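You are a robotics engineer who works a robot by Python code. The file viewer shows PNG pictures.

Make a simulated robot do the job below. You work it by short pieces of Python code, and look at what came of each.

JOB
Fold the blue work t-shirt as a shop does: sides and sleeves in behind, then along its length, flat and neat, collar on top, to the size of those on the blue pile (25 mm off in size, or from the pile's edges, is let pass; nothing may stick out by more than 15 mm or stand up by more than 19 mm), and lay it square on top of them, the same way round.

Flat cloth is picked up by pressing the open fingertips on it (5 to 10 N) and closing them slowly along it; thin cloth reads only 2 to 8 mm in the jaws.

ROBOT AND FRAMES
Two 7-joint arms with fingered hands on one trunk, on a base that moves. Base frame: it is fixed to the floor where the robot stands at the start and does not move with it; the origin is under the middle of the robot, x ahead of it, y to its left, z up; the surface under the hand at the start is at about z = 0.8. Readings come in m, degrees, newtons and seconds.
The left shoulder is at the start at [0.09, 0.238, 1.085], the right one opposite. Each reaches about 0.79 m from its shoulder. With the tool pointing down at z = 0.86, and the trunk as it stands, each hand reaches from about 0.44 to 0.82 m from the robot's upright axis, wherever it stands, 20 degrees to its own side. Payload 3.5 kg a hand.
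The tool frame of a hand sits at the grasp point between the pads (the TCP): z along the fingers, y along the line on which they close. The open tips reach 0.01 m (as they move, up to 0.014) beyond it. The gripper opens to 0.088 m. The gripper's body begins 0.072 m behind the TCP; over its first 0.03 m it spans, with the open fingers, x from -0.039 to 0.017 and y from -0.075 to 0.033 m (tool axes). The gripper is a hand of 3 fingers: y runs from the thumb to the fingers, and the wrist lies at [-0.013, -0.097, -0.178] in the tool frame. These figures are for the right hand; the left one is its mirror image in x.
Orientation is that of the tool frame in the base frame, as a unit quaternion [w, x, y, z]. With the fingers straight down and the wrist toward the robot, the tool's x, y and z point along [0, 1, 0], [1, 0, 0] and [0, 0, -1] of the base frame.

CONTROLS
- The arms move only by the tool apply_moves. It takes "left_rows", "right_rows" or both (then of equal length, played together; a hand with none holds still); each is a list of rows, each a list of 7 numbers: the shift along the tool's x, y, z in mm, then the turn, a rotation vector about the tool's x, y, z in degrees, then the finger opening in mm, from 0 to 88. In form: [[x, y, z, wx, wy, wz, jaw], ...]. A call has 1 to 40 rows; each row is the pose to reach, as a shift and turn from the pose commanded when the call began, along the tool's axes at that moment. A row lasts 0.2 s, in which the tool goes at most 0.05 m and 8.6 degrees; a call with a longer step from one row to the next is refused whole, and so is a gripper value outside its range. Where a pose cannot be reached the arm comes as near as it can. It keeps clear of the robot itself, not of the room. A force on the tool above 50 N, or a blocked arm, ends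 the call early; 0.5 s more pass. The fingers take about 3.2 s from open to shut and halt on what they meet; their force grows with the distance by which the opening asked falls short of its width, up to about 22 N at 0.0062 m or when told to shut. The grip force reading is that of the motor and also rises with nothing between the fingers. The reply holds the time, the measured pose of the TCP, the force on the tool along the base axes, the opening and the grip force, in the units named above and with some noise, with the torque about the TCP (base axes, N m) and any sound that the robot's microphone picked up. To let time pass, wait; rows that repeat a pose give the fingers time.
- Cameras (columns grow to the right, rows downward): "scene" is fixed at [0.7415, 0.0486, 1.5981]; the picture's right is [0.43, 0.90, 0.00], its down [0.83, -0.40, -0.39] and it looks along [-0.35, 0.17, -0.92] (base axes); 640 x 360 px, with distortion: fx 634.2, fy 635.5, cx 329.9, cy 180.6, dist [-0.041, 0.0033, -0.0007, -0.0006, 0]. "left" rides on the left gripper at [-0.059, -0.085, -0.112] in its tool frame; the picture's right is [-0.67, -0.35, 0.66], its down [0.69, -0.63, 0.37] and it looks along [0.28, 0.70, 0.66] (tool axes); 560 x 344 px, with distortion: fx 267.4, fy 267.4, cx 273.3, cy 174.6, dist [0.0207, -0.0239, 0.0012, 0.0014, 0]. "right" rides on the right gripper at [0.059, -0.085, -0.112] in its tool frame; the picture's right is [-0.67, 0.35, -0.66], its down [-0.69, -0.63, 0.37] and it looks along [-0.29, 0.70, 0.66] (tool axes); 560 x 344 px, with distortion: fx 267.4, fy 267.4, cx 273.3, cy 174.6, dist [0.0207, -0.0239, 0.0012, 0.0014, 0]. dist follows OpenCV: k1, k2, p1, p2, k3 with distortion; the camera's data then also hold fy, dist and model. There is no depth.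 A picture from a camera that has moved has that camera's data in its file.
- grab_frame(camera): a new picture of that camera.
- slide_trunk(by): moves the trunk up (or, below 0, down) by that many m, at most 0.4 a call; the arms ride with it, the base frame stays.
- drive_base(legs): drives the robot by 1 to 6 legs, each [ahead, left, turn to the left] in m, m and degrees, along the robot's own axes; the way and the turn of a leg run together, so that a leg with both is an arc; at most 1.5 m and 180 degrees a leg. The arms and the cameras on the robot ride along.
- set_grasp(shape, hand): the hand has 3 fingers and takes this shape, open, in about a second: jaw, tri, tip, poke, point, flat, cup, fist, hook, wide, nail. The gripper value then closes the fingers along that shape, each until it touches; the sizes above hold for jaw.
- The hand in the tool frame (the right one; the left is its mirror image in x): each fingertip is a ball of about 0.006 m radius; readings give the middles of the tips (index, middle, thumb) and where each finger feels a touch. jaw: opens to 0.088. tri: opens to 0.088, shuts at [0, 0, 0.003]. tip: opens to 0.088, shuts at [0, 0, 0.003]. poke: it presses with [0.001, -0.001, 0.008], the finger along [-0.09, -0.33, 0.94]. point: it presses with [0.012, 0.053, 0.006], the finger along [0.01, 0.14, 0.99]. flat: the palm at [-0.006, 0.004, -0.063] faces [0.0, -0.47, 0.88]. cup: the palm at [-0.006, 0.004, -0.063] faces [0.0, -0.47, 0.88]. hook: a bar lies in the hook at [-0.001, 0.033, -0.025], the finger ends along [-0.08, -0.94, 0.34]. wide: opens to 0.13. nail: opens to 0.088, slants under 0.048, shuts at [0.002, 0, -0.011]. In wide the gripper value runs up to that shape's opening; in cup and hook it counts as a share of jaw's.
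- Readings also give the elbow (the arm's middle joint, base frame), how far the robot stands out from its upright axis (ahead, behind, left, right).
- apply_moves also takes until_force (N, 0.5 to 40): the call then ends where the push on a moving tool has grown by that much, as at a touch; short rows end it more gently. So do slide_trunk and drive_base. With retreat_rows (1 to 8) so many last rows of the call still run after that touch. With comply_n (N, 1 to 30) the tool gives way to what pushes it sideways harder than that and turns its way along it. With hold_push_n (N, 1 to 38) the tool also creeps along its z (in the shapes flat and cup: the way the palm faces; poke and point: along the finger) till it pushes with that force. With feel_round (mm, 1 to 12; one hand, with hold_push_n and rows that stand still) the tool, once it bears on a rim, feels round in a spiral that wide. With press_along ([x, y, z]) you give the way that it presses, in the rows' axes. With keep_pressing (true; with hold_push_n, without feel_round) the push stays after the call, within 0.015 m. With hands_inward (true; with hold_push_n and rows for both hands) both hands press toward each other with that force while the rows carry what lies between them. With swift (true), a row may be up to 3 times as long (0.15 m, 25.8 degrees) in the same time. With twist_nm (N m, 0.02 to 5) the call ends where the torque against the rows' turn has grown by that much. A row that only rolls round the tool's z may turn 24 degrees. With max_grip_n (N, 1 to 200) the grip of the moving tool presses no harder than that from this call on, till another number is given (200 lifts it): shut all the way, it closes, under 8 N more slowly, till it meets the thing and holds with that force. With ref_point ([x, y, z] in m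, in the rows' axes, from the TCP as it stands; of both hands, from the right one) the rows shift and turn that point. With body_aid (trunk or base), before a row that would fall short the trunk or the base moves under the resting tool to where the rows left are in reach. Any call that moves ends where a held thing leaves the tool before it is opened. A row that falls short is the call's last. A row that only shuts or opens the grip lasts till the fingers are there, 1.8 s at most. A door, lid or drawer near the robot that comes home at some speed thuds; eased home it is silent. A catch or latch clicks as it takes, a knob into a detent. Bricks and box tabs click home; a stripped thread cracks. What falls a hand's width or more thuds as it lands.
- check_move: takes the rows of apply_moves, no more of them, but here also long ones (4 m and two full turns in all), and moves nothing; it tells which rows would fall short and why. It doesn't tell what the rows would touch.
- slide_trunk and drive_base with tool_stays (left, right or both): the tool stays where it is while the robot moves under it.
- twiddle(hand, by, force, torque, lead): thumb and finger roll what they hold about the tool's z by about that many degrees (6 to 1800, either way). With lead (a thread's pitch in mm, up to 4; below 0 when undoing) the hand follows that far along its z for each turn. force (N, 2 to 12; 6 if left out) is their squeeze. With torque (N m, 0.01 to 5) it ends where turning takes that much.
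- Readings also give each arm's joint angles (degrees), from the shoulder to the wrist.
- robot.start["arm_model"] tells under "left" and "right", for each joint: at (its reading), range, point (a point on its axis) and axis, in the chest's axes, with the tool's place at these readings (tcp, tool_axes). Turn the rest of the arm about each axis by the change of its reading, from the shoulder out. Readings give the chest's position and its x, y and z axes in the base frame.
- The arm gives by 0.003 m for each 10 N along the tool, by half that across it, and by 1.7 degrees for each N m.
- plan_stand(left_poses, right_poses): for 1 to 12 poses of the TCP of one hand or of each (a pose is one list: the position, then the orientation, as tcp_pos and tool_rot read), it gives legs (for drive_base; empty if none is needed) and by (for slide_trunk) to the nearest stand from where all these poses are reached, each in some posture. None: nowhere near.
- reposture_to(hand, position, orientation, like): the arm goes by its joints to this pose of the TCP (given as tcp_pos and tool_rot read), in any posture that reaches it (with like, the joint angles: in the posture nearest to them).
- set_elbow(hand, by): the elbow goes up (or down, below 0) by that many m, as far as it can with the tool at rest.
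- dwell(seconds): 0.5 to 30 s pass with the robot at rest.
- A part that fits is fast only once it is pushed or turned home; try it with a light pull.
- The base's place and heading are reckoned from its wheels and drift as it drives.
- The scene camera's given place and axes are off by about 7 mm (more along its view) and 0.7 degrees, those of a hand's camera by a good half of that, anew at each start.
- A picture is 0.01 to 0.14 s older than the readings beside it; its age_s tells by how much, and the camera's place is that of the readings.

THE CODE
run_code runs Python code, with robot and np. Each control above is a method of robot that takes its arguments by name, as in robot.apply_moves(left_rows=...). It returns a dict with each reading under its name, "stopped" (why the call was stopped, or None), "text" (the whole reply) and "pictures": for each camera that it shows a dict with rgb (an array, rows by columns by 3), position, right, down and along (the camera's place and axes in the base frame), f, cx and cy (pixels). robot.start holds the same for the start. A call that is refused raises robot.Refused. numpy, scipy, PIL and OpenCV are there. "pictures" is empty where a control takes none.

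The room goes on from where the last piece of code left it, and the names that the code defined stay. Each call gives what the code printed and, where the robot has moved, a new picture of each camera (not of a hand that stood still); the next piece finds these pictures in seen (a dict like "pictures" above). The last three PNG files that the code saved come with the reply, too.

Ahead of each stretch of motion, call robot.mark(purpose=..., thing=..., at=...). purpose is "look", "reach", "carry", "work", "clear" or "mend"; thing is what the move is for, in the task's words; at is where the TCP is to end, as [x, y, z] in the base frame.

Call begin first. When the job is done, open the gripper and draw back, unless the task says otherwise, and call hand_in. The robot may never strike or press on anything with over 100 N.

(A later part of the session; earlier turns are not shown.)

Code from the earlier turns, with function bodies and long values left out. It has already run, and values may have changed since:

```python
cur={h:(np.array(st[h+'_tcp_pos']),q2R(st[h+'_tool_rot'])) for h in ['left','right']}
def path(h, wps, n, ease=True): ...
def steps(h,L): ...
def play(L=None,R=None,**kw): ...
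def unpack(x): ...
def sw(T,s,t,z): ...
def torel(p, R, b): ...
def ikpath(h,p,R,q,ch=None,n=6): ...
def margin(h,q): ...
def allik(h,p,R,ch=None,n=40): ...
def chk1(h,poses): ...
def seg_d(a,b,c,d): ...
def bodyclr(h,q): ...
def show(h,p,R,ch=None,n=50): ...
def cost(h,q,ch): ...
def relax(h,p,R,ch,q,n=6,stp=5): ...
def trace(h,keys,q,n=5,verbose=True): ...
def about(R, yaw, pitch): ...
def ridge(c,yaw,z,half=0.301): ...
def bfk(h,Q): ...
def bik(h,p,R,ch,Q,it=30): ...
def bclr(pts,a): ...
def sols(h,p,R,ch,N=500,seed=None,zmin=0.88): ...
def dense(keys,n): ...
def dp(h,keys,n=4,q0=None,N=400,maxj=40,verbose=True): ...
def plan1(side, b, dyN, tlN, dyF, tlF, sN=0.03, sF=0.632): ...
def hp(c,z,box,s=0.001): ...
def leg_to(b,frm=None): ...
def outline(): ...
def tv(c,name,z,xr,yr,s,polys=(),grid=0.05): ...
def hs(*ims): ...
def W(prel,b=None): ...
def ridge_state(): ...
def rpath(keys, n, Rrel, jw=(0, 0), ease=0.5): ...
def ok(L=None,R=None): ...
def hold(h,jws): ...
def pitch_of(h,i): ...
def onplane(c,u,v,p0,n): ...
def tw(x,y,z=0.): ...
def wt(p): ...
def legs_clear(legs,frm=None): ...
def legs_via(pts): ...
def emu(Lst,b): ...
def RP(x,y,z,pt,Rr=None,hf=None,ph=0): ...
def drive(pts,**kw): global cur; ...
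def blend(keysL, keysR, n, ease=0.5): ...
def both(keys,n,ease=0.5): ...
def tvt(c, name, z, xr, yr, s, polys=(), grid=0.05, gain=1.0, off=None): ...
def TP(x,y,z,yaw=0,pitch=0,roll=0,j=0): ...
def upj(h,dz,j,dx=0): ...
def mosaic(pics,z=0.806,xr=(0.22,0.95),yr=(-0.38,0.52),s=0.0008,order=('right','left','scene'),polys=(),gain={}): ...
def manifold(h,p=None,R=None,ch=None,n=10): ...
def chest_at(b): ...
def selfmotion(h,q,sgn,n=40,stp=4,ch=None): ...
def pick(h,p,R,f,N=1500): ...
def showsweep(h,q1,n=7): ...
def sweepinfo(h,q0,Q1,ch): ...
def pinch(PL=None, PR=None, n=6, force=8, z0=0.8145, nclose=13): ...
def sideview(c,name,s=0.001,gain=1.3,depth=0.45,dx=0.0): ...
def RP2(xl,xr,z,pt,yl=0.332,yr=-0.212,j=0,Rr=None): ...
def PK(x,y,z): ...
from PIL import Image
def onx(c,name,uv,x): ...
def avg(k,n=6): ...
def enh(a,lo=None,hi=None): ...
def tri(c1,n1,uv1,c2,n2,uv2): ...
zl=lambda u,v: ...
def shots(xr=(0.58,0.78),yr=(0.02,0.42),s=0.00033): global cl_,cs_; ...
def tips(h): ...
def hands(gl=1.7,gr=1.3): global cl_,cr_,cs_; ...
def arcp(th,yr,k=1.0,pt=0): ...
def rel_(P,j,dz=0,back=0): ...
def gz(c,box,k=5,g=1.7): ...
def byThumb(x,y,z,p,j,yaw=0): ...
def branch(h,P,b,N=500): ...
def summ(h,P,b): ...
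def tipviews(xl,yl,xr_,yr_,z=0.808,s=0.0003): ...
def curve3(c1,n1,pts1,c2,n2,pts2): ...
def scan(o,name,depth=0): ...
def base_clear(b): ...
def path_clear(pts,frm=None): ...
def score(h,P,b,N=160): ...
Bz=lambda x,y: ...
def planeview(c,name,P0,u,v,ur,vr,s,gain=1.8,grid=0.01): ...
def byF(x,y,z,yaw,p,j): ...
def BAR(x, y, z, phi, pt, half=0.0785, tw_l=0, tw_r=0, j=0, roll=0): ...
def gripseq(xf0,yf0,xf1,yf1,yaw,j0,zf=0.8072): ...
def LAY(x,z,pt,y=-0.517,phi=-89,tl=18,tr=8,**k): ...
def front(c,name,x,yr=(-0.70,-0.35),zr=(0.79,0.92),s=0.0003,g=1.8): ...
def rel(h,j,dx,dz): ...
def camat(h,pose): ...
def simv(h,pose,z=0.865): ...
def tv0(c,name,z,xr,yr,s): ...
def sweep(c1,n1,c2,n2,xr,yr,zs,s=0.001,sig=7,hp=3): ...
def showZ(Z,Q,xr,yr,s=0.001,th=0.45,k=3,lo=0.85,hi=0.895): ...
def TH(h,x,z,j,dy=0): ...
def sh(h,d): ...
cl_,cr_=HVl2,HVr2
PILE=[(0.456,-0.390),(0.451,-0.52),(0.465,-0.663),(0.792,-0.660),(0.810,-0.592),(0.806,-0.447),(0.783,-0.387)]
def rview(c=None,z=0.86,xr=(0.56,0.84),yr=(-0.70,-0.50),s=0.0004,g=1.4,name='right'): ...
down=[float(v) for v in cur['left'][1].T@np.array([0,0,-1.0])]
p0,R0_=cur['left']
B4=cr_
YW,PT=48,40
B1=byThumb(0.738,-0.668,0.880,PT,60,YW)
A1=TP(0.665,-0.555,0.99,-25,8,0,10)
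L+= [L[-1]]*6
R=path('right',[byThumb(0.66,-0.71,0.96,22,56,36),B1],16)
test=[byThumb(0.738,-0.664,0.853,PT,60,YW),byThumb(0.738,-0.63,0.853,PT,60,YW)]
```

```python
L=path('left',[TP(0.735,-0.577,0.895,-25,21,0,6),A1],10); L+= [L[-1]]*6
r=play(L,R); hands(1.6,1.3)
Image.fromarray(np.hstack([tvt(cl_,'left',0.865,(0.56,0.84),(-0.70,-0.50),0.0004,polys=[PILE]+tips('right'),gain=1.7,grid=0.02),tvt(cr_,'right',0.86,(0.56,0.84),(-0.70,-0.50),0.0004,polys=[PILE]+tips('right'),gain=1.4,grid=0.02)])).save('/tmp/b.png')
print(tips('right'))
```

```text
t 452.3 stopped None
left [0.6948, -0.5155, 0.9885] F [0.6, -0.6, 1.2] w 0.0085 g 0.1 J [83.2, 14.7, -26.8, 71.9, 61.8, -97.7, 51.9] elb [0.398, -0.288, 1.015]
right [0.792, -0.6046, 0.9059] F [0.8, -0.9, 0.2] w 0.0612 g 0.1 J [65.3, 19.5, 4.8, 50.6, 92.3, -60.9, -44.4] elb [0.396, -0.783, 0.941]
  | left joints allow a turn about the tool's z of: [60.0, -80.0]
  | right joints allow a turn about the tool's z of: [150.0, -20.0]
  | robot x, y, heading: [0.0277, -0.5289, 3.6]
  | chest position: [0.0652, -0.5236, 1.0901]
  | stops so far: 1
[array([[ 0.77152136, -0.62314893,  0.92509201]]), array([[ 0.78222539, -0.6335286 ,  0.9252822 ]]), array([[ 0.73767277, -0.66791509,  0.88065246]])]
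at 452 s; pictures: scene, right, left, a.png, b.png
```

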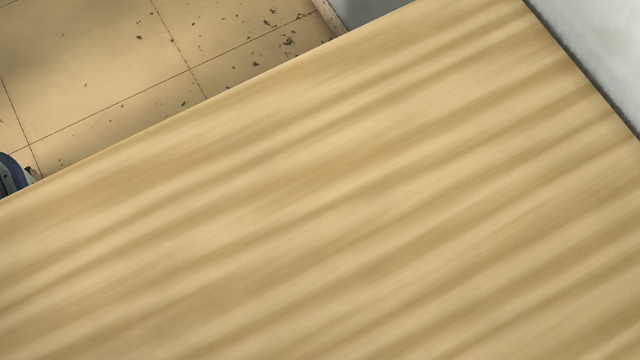

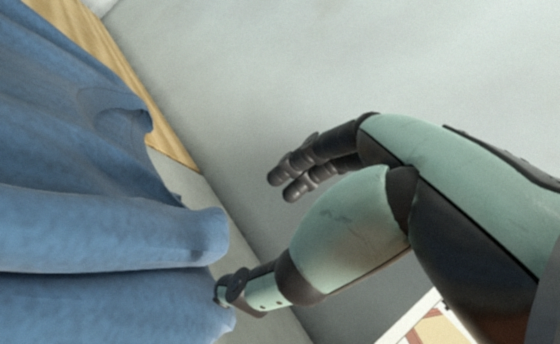

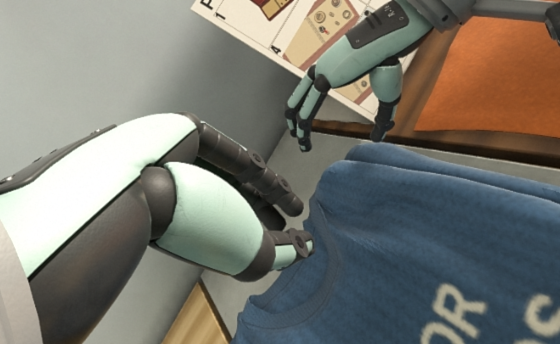

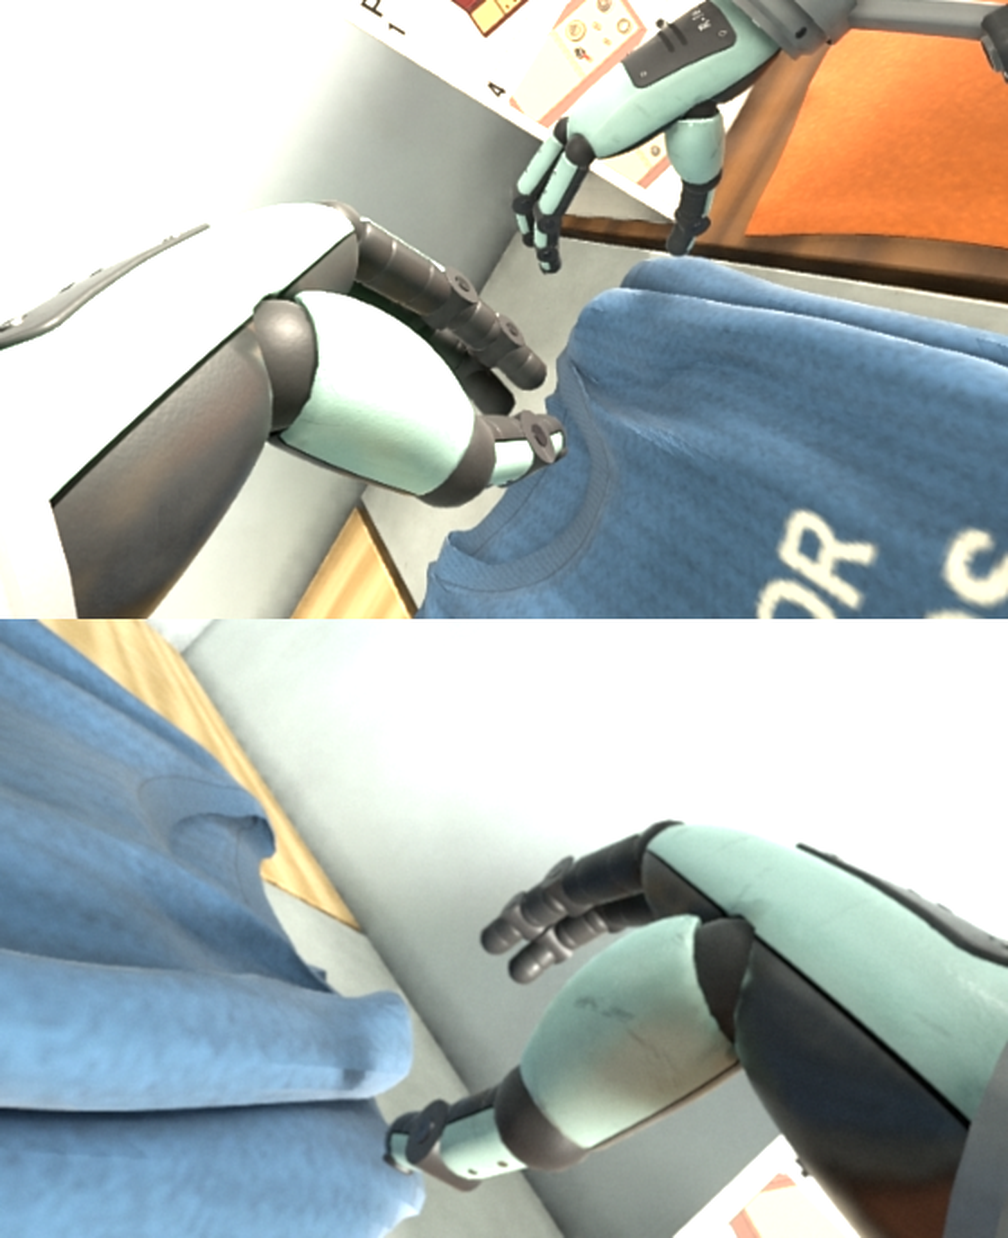

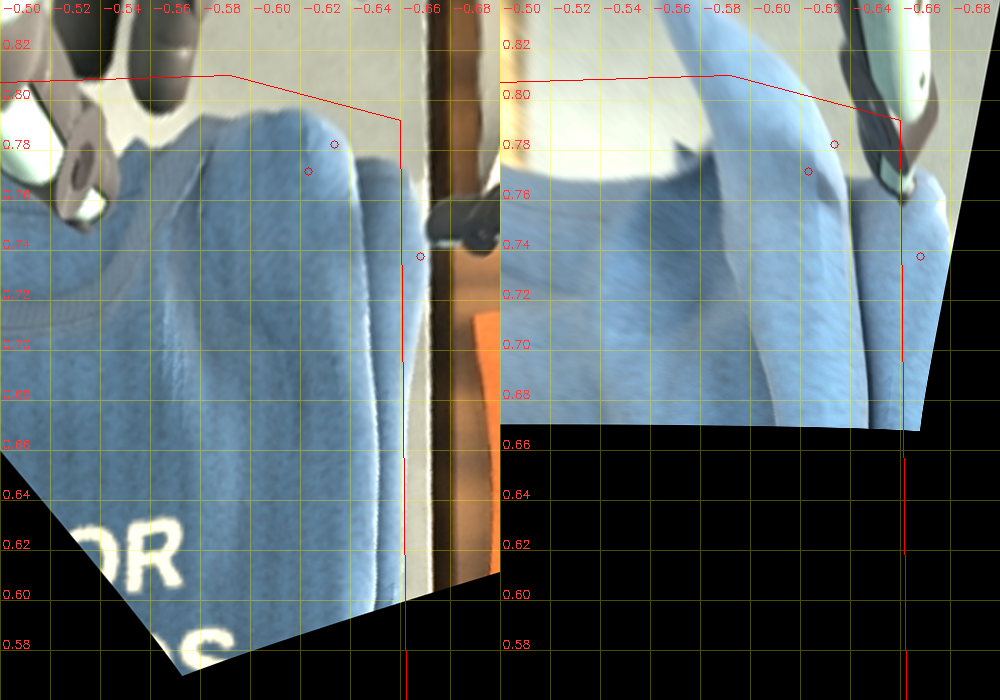

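```python
RB0=cr_; LB0=cl_
seq=[(-0.667,0.871),(-0.666,0.861),(-0.665,0.8535),(-0.662,0.852),(-0.657,0.852),(-0.652,0.852),(-0.647,0.852),(-0.642,0.852),(-0.638,0.852),(-0.636,0.852)]
R=[byThumb(0.736,y,z,PT,60,YW) for y,z in seq]
robot.mark(purpose='mend',thing='blue work t-shirt',at=[float(v) for v in R[-1][0]])
print(ok(None,R)); r=play(None,R); hands(1.6,1.3)
def lview(c,z=0.858): return tvt(c,'left',z,(0.56,0.84),(-0.70,-0.50),0.0004,polys=[PILE],gain=1.7,grid=0.02)
Image.fromarray(np.hstack([lview(LB0),lview(cl_),tvt(cr_,'right',0.856,(0.56,0.84),(-0.70,-0.58),0.0004,polys=[PILE],gain=1.4,grid=0.02)])).save('/tmp/b.png')
```

```text
OK
t 454.8 stopped None
left [0.6948, -0.5155, 0.9885] F [0.6, -0.8, 1.2] w 0.0085 g 0.0 J [83.2, 14.7, -26.8, 71.9, 61.8, -97.7, 51.9] elb [0.398, -0.288, 1.015]
right [0.7879, -0.5725, 0.8779] F [0.9, -1.9, 0.0] w 0.0581 g 0.0 J [64.6, 15.5, 4.1, 48.7, 90.1, -56.5, -48.5] elb [0.391, -0.764, 0.931]
  | right joints allow a turn about the tool's z of: [120.0, -20.0]
  | robot x, y, heading: [0.0277, -0.5289, 3.6]
  | chest position: [0.0651, -0.5235, 1.0901]
  | stops so far: 1
at 455 s; pictures: scene, right, a.png, b.png
```

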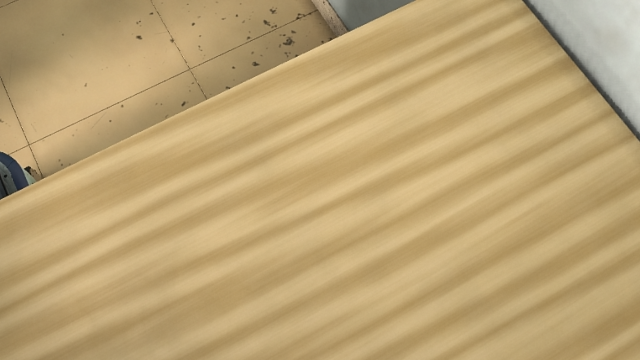

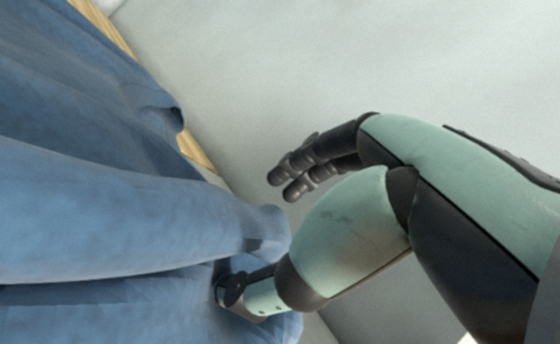

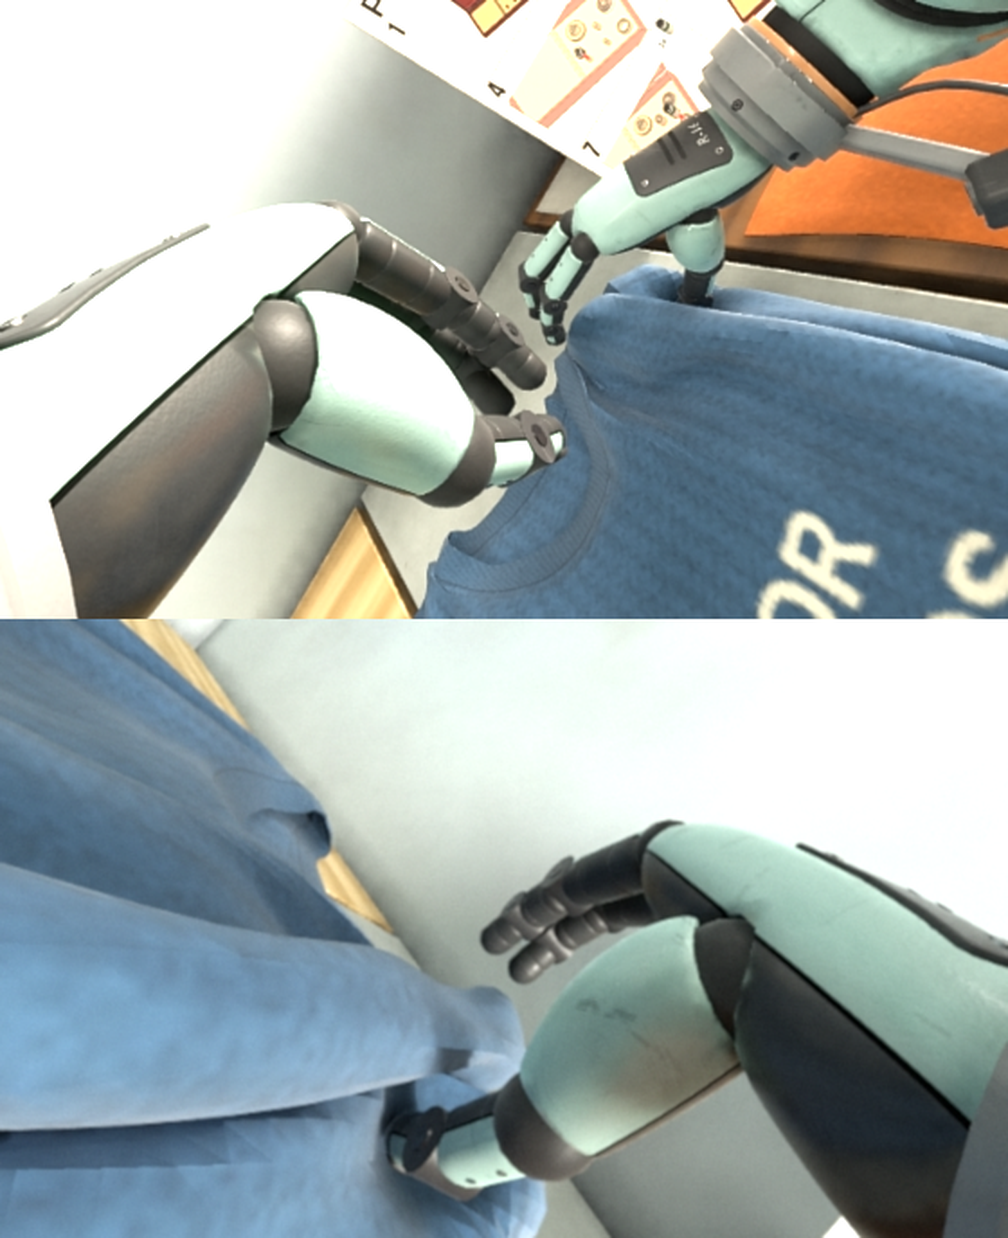

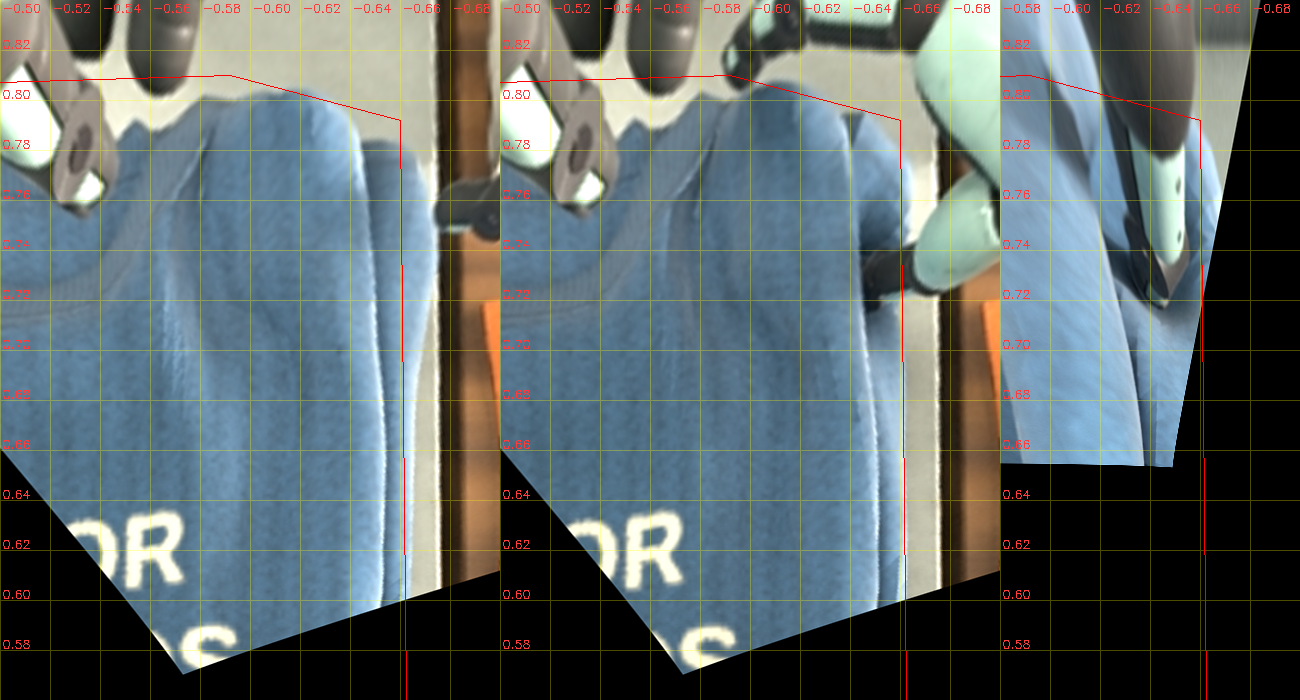

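```python
seq=[(-0.633,0.852),(-0.630,0.852),(-0.629,0.853),(-0.631,0.858),(-0.636,0.866),(-0.644,0.875),(-0.654,0.883),(-0.664,0.888)]
R=[byThumb(0.736,y,z,PT,60,YW) for y,z in seq]
print(ok(None,R)); r=play(None,R); hands(1.6,1.3)
Image.fromarray(np.hstack([lview(LB0),lview(cl_),tvt(RB0,'right',0.858,(0.56,0.84),(-0.70,-0.58),0.0004,polys=[PILE],gain=1.4,grid=0.02),tvt(cr_,'right',0.858,(0.56,0.84),(-0.70,-0.58),0.0004,polys=[PILE],gain=1.4,grid=0.02)])).save('/tmp/b.png')
```

```text
OK
t 456.9 stopped None
left [0.6948, -0.5156, 0.9885] F [0.5, -0.6, 1.4] w 0.0085 g 0.1 J [83.1, 14.7, -26.8, 71.9, 61.8, -97.7, 51.9] elb [0.398, -0.288, 1.015]
right [0.7891, -0.6009, 0.9141] F [-0.5, -0.7, 0.5] w 0.0605 g 0.1 J [65.0, 19.6, 4.1, 53.0, 91.2, -61.0, -41.7] elb [0.395, -0.783, 0.94]
  | right joints allow a turn about the tool's z of: [150.0, -20.0]
  | robot x, y, heading: [0.0277, -0.5289, 3.6]
  | chest position: [0.0651, -0.5237, 1.0901]
  | stops so far: 1
at 457 s; pictures: scene, right, a.png, b.png
```

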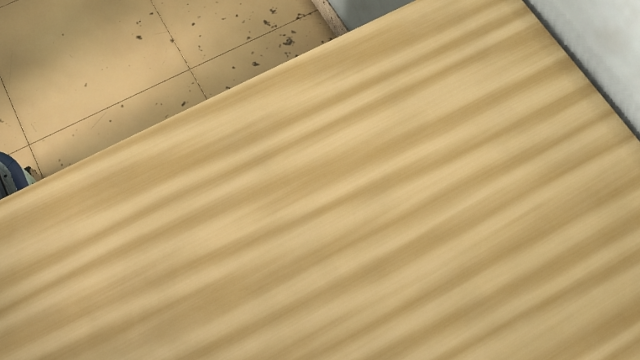

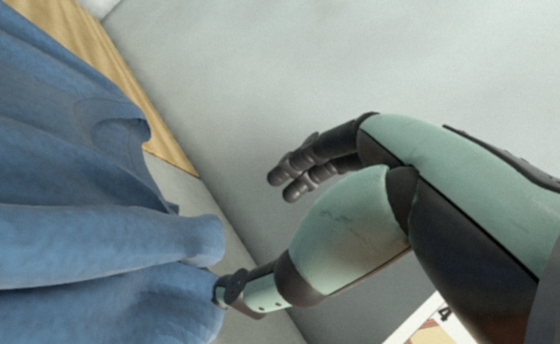

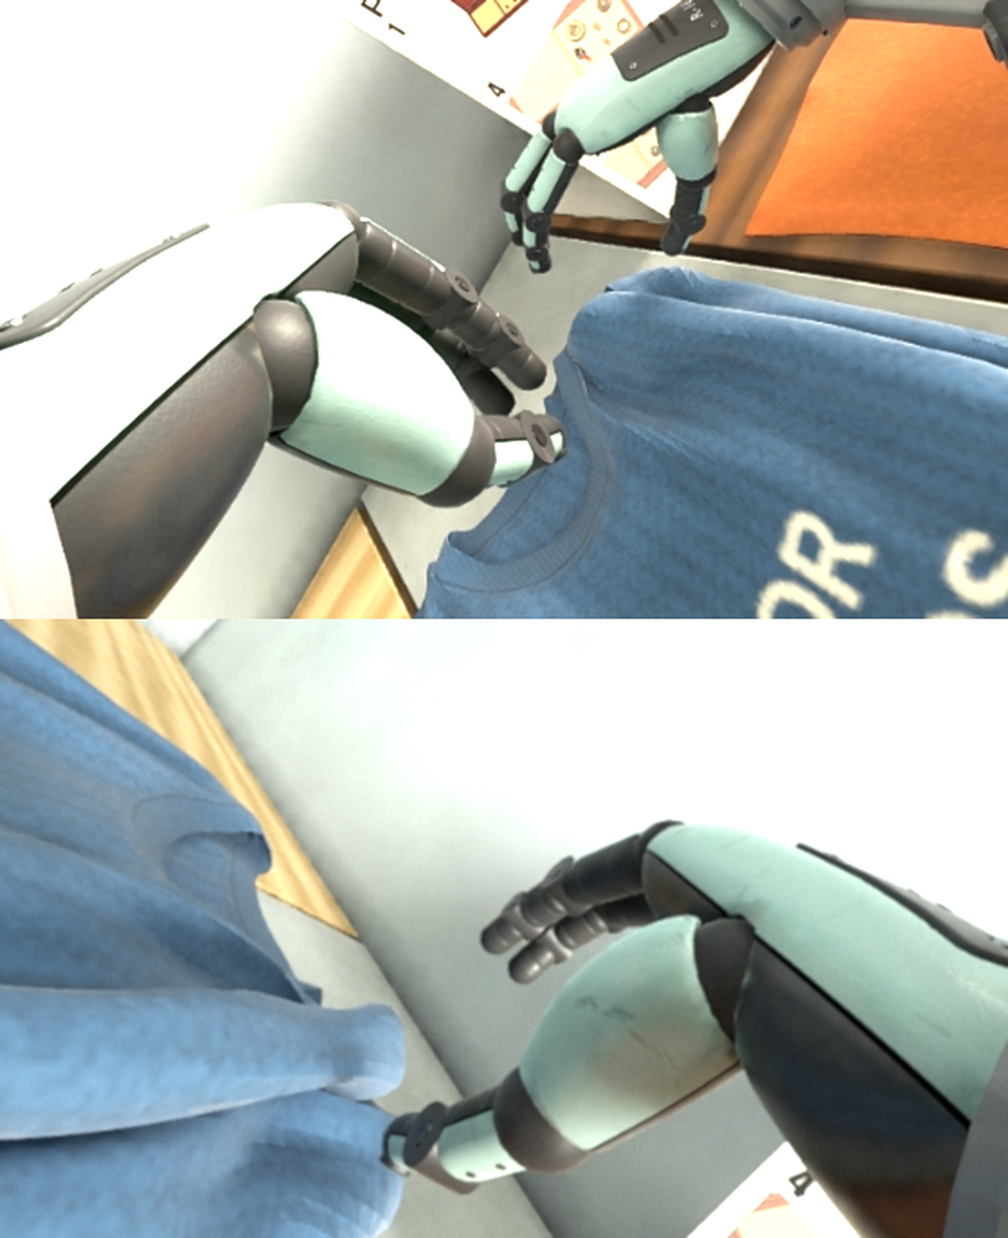

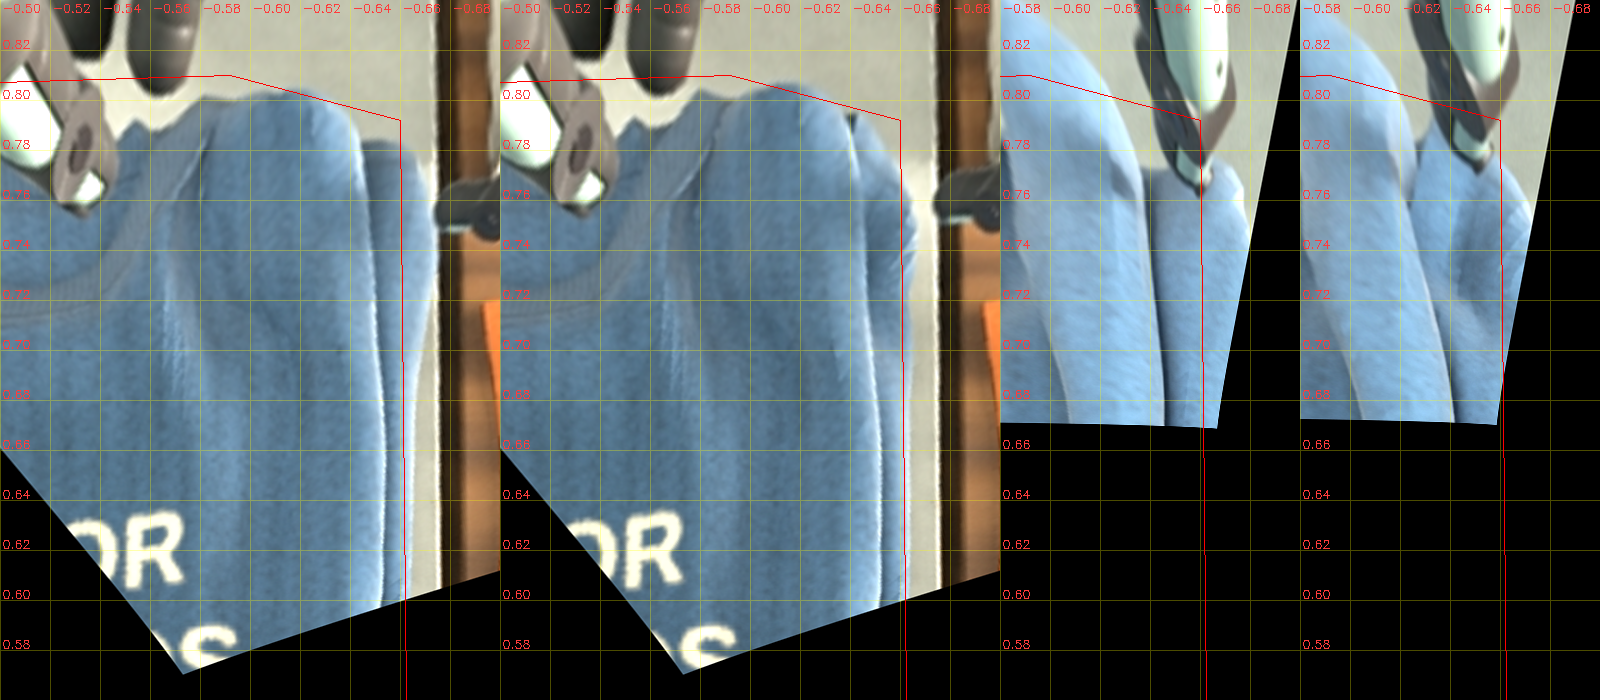

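```python
seq=[(0.730,-0.664,0.882,55),(0.722,-0.663,0.873,50),(0.716,-0.660,0.865,46),(0.714,-0.654,0.860,42),(0.715,-0.646,0.859,42),(0.716,-0.638,0.859,42),(0.717,-0.630,0.859,42),(0.718,-0.623,0.859,42),(0.718,-0.620,0.860,42)]
R=[byThumb(x,y,z,PT,j,YW) for x,y,z,j in seq]
robot.mark(purpose='mend',thing='blue work t-shirt',at=[float(v) for v in R[-1][0]])
RB1=cr_; LB1=cl_
print(ok(None,R)); r=play(None,R); hands(1.6,1.3)
Image.fromarray(np.hstack([lview(LB1,0.87),lview(cl_,0.87)])).save('/tmp/b.png')
```

```text
OK
t 459.1 stopped None
left [0.6947, -0.5155, 0.9886] F [0.6, -0.7, 1.3] w 0.0085 g 0.1 J [83.2, 14.7, -26.8, 71.8, 61.8, -97.7, 51.8] elb [0.398, -0.288, 1.015]
right [0.7642, -0.5638, 0.88] F [0.8, -0.4, -1.7] w 0.0415 g 0.0 J [59.0, 15.2, 1.3, 60.3, 85.9, -56.2, -40.1] elb [0.374, -0.771, 0.906]
  | right joints allow a turn about the tool's z of: [80.0, -40.0]
  | robot x, y, heading: [0.0277, -0.5289, 3.6]
  | chest position: [0.0649, -0.5235, 1.0901]
  | stops so far: 1
at 459 s; pictures: scene, right, a.png, b.png
```

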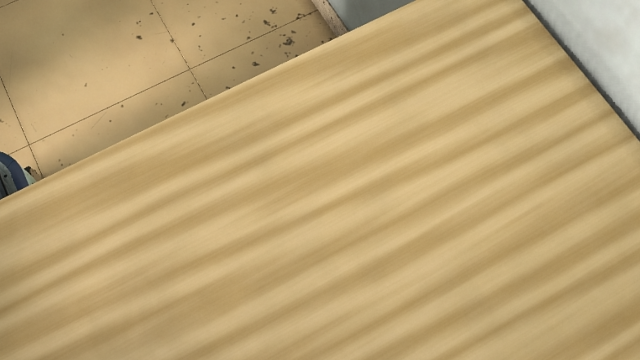

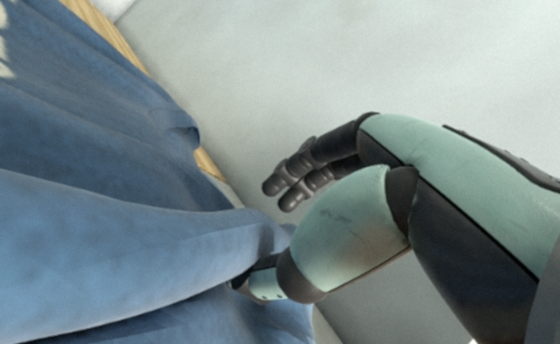

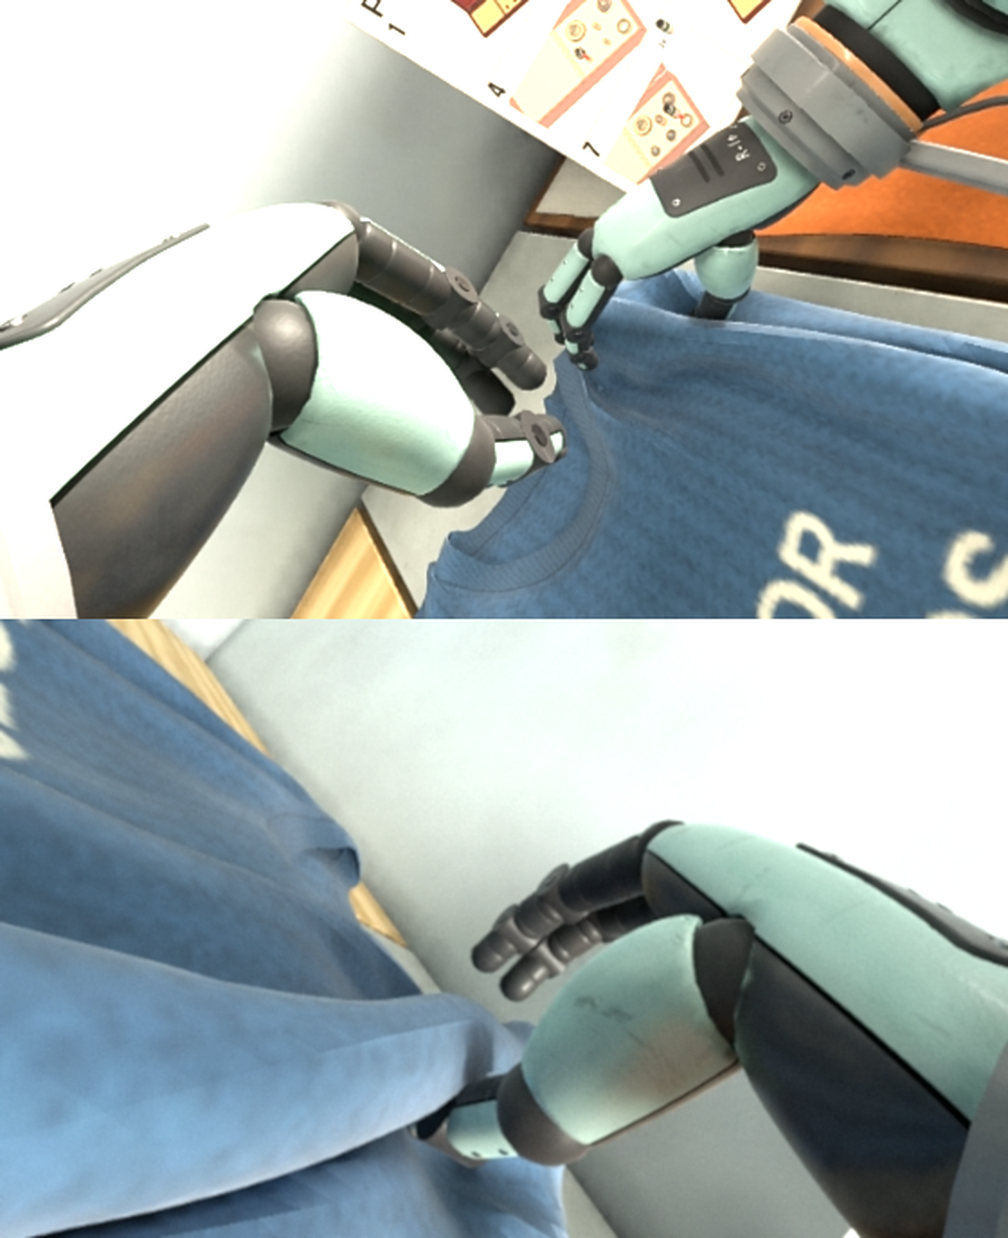

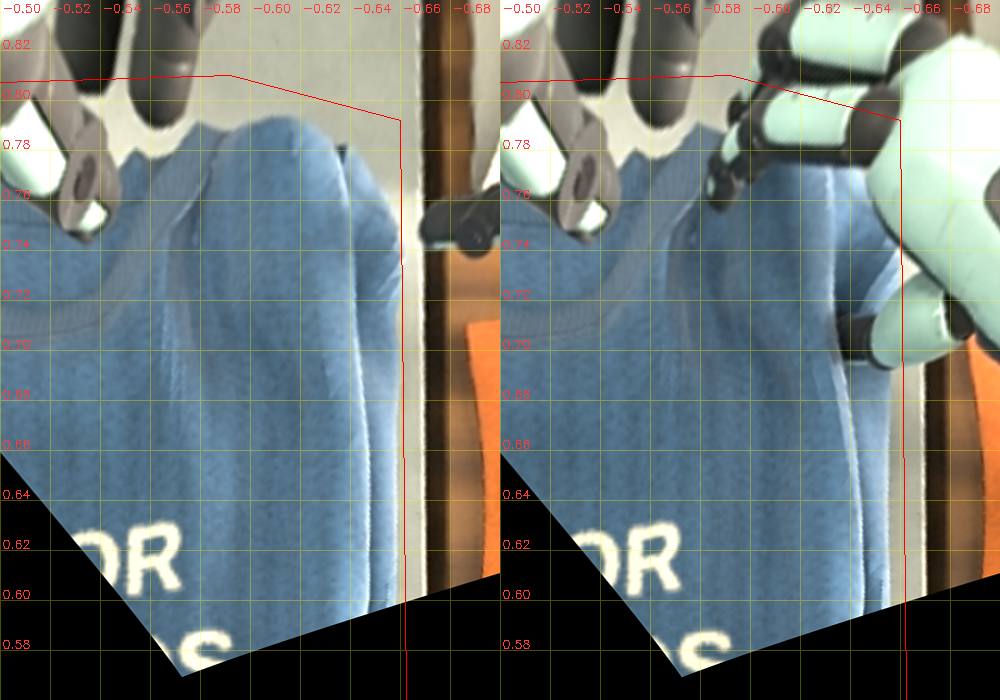

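```python
seq=[(0.718,-0.617,0.860,37),(0.718,-0.615,0.861,31),(0.718,-0.614,0.862,26),(0.718,-0.614,0.863,20),(0.718,-0.614,0.863,15),(0.718,-0.614,0.863,9),(0.718,-0.614,0.863,4)]
R=[byThumb(x,y,z,PT,j,YW) for x,y,z,j in seq]; R+=[(R[-1][0],R[-1][1],0)]*2
r=play(None,R); hands(1.6,1.3); print(r['right_fingertips'],tips('right'))
Image.fromarray(np.hstack([lview(LB1,0.87),lview(cl_,0.87)])).save('/tmp/b.png')
```

```text
t 461.6 stopped None
left [0.6947, -0.5154, 0.9886] F [0.5, -0.7, 1.3] w 0.0085 g 0.1 J [83.2, 14.7, -26.8, 71.8, 61.8, -97.7, 51.8] elb [0.398, -0.288, 1.015]
right [0.7548, -0.5686, 0.8707] F [0.7, -0.6, 0.3] w 0.0041 g 21.9 J [56.3, 15.3, 1.2, 63.3, 85.8, -56.3, -39.6] elb [0.365, -0.776, 0.895]
  | right joints allow a turn about the tool's z of: [80.0, -40.0]
  | robot x, y, heading: [0.0277, -0.5289, 3.6]
  | chest position: [0.065, -0.5235, 1.0901]
  | stops so far: 1
[[0.0053, 0.0063, 0.0034], [-0.0079, 0.0068, 0.0021], [0.002, -0.0078, 0.0008]] [array([[ 0.72181962, -0.60183716,  0.87220684]]), array([[ 0.73132628, -0.61100603,  0.87352409]]), array([[ 0.71592628, -0.61331415,  0.86513525]])]
at 462 s; pictures: scene, right, a.png, b.png
```

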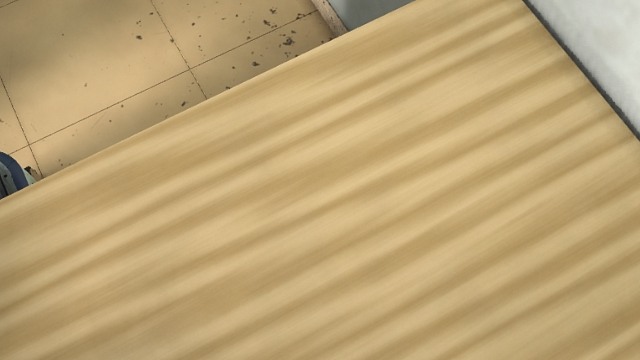

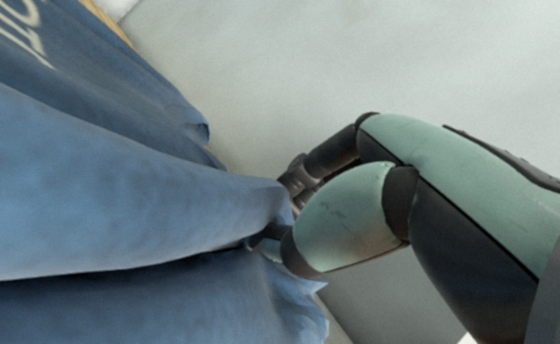

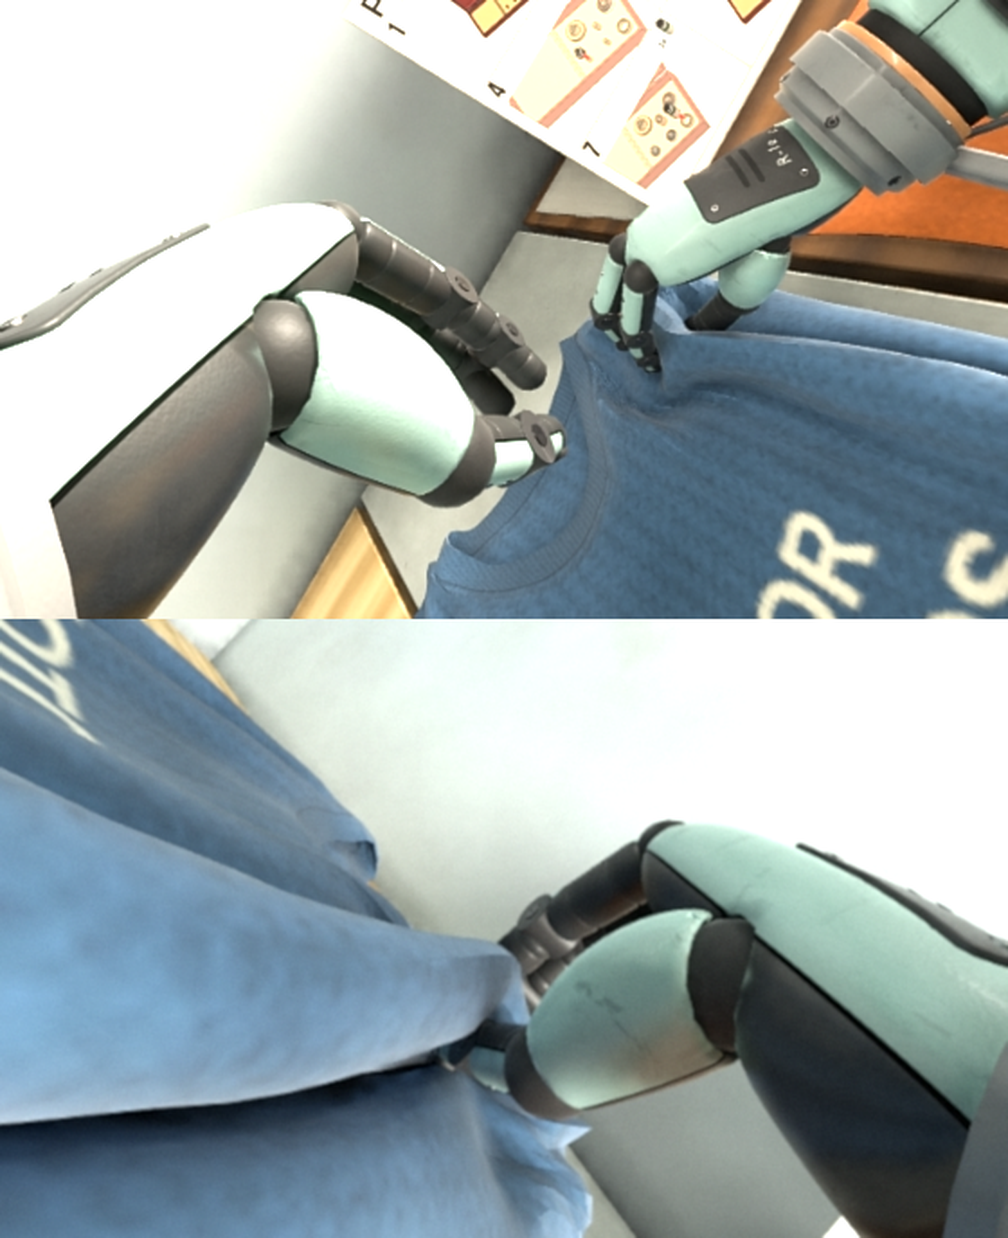

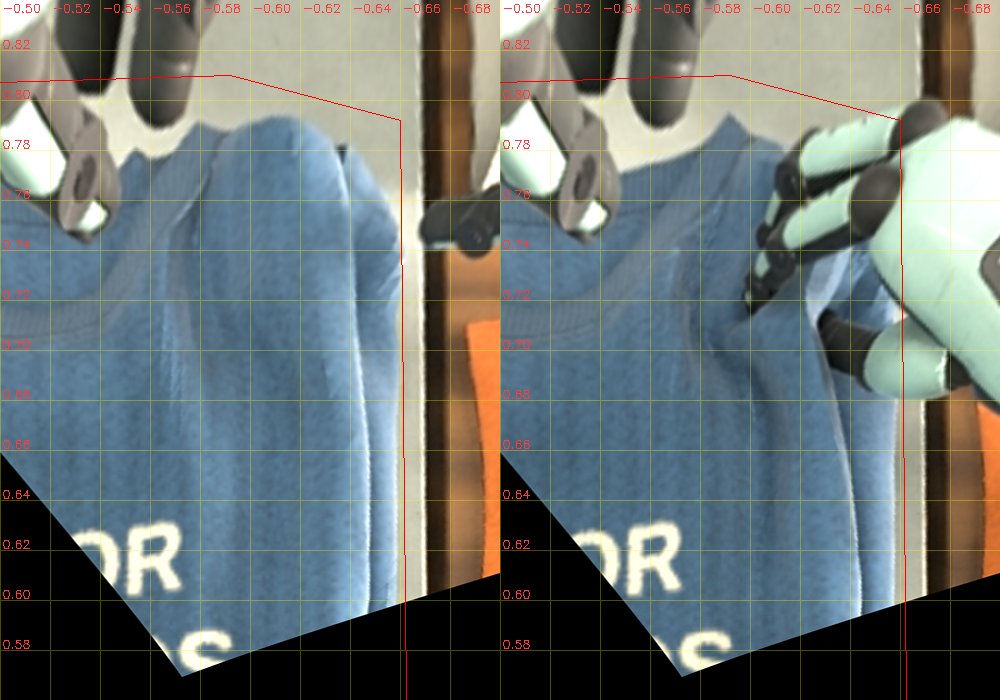

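```python
ds=[(0,-0.001,0.003),(0.001,-0.005,0.006),(0.002,-0.011,0.007),(0.003,-0.017,0.007),(0.003,-0.022,0.007),(0.003,-0.024,0.007)]
robot.mark(purpose='mend',thing='blue work t-shirt',at=[float(v) for v in sh('right',ds[-1])[0]])
r=play(None,[sh('right',d) for d in ds]); hands(1.6,1.3); print(tips('right'))
def lview2(c,z=0.868): return tvt(c,'left',z,(0.56,0.84),(-0.70,-0.42),0.0004,polys=[PILE],gain=1.7,grid=0.02)
Image.fromarray(np.hstack([lview2(LB1),lview2(cl_)])).save('/tmp/b.png')
```

```text
t 463.4 stopped None
left [0.6947, -0.5154, 0.9886] F [0.5, -0.8, 1.4] w 0.0085 g 0.0 J [83.2, 14.7, -26.8, 71.8, 61.8, -97.7, 51.8] elb [0.398, -0.288, 1.015]
right [0.7589, -0.5926, 0.8781] F [1.1, 0.8, -1.7] w 0.0014 g 21.5 J [56.6, 17.8, 2.5, 62.8, 88.9, -58.8, -40.0] elb [0.367, -0.788, 0.9]
  | right joints allow a turn about the tool's z of: [100.0, -40.0]
  | robot x, y, heading: [0.0277, -0.5289, 3.6]
  | chest position: [0.065, -0.5235, 1.0901]
  | stops so far: 1
[array([[ 0.72497728, -0.62745543,  0.87802517]]), array([[ 0.73464837, -0.63539556,  0.87967879]]), array([[ 0.71892628, -0.63731415,  0.87213525]])]
at 464 s; pictures: scene, right, a.png, b.png
```

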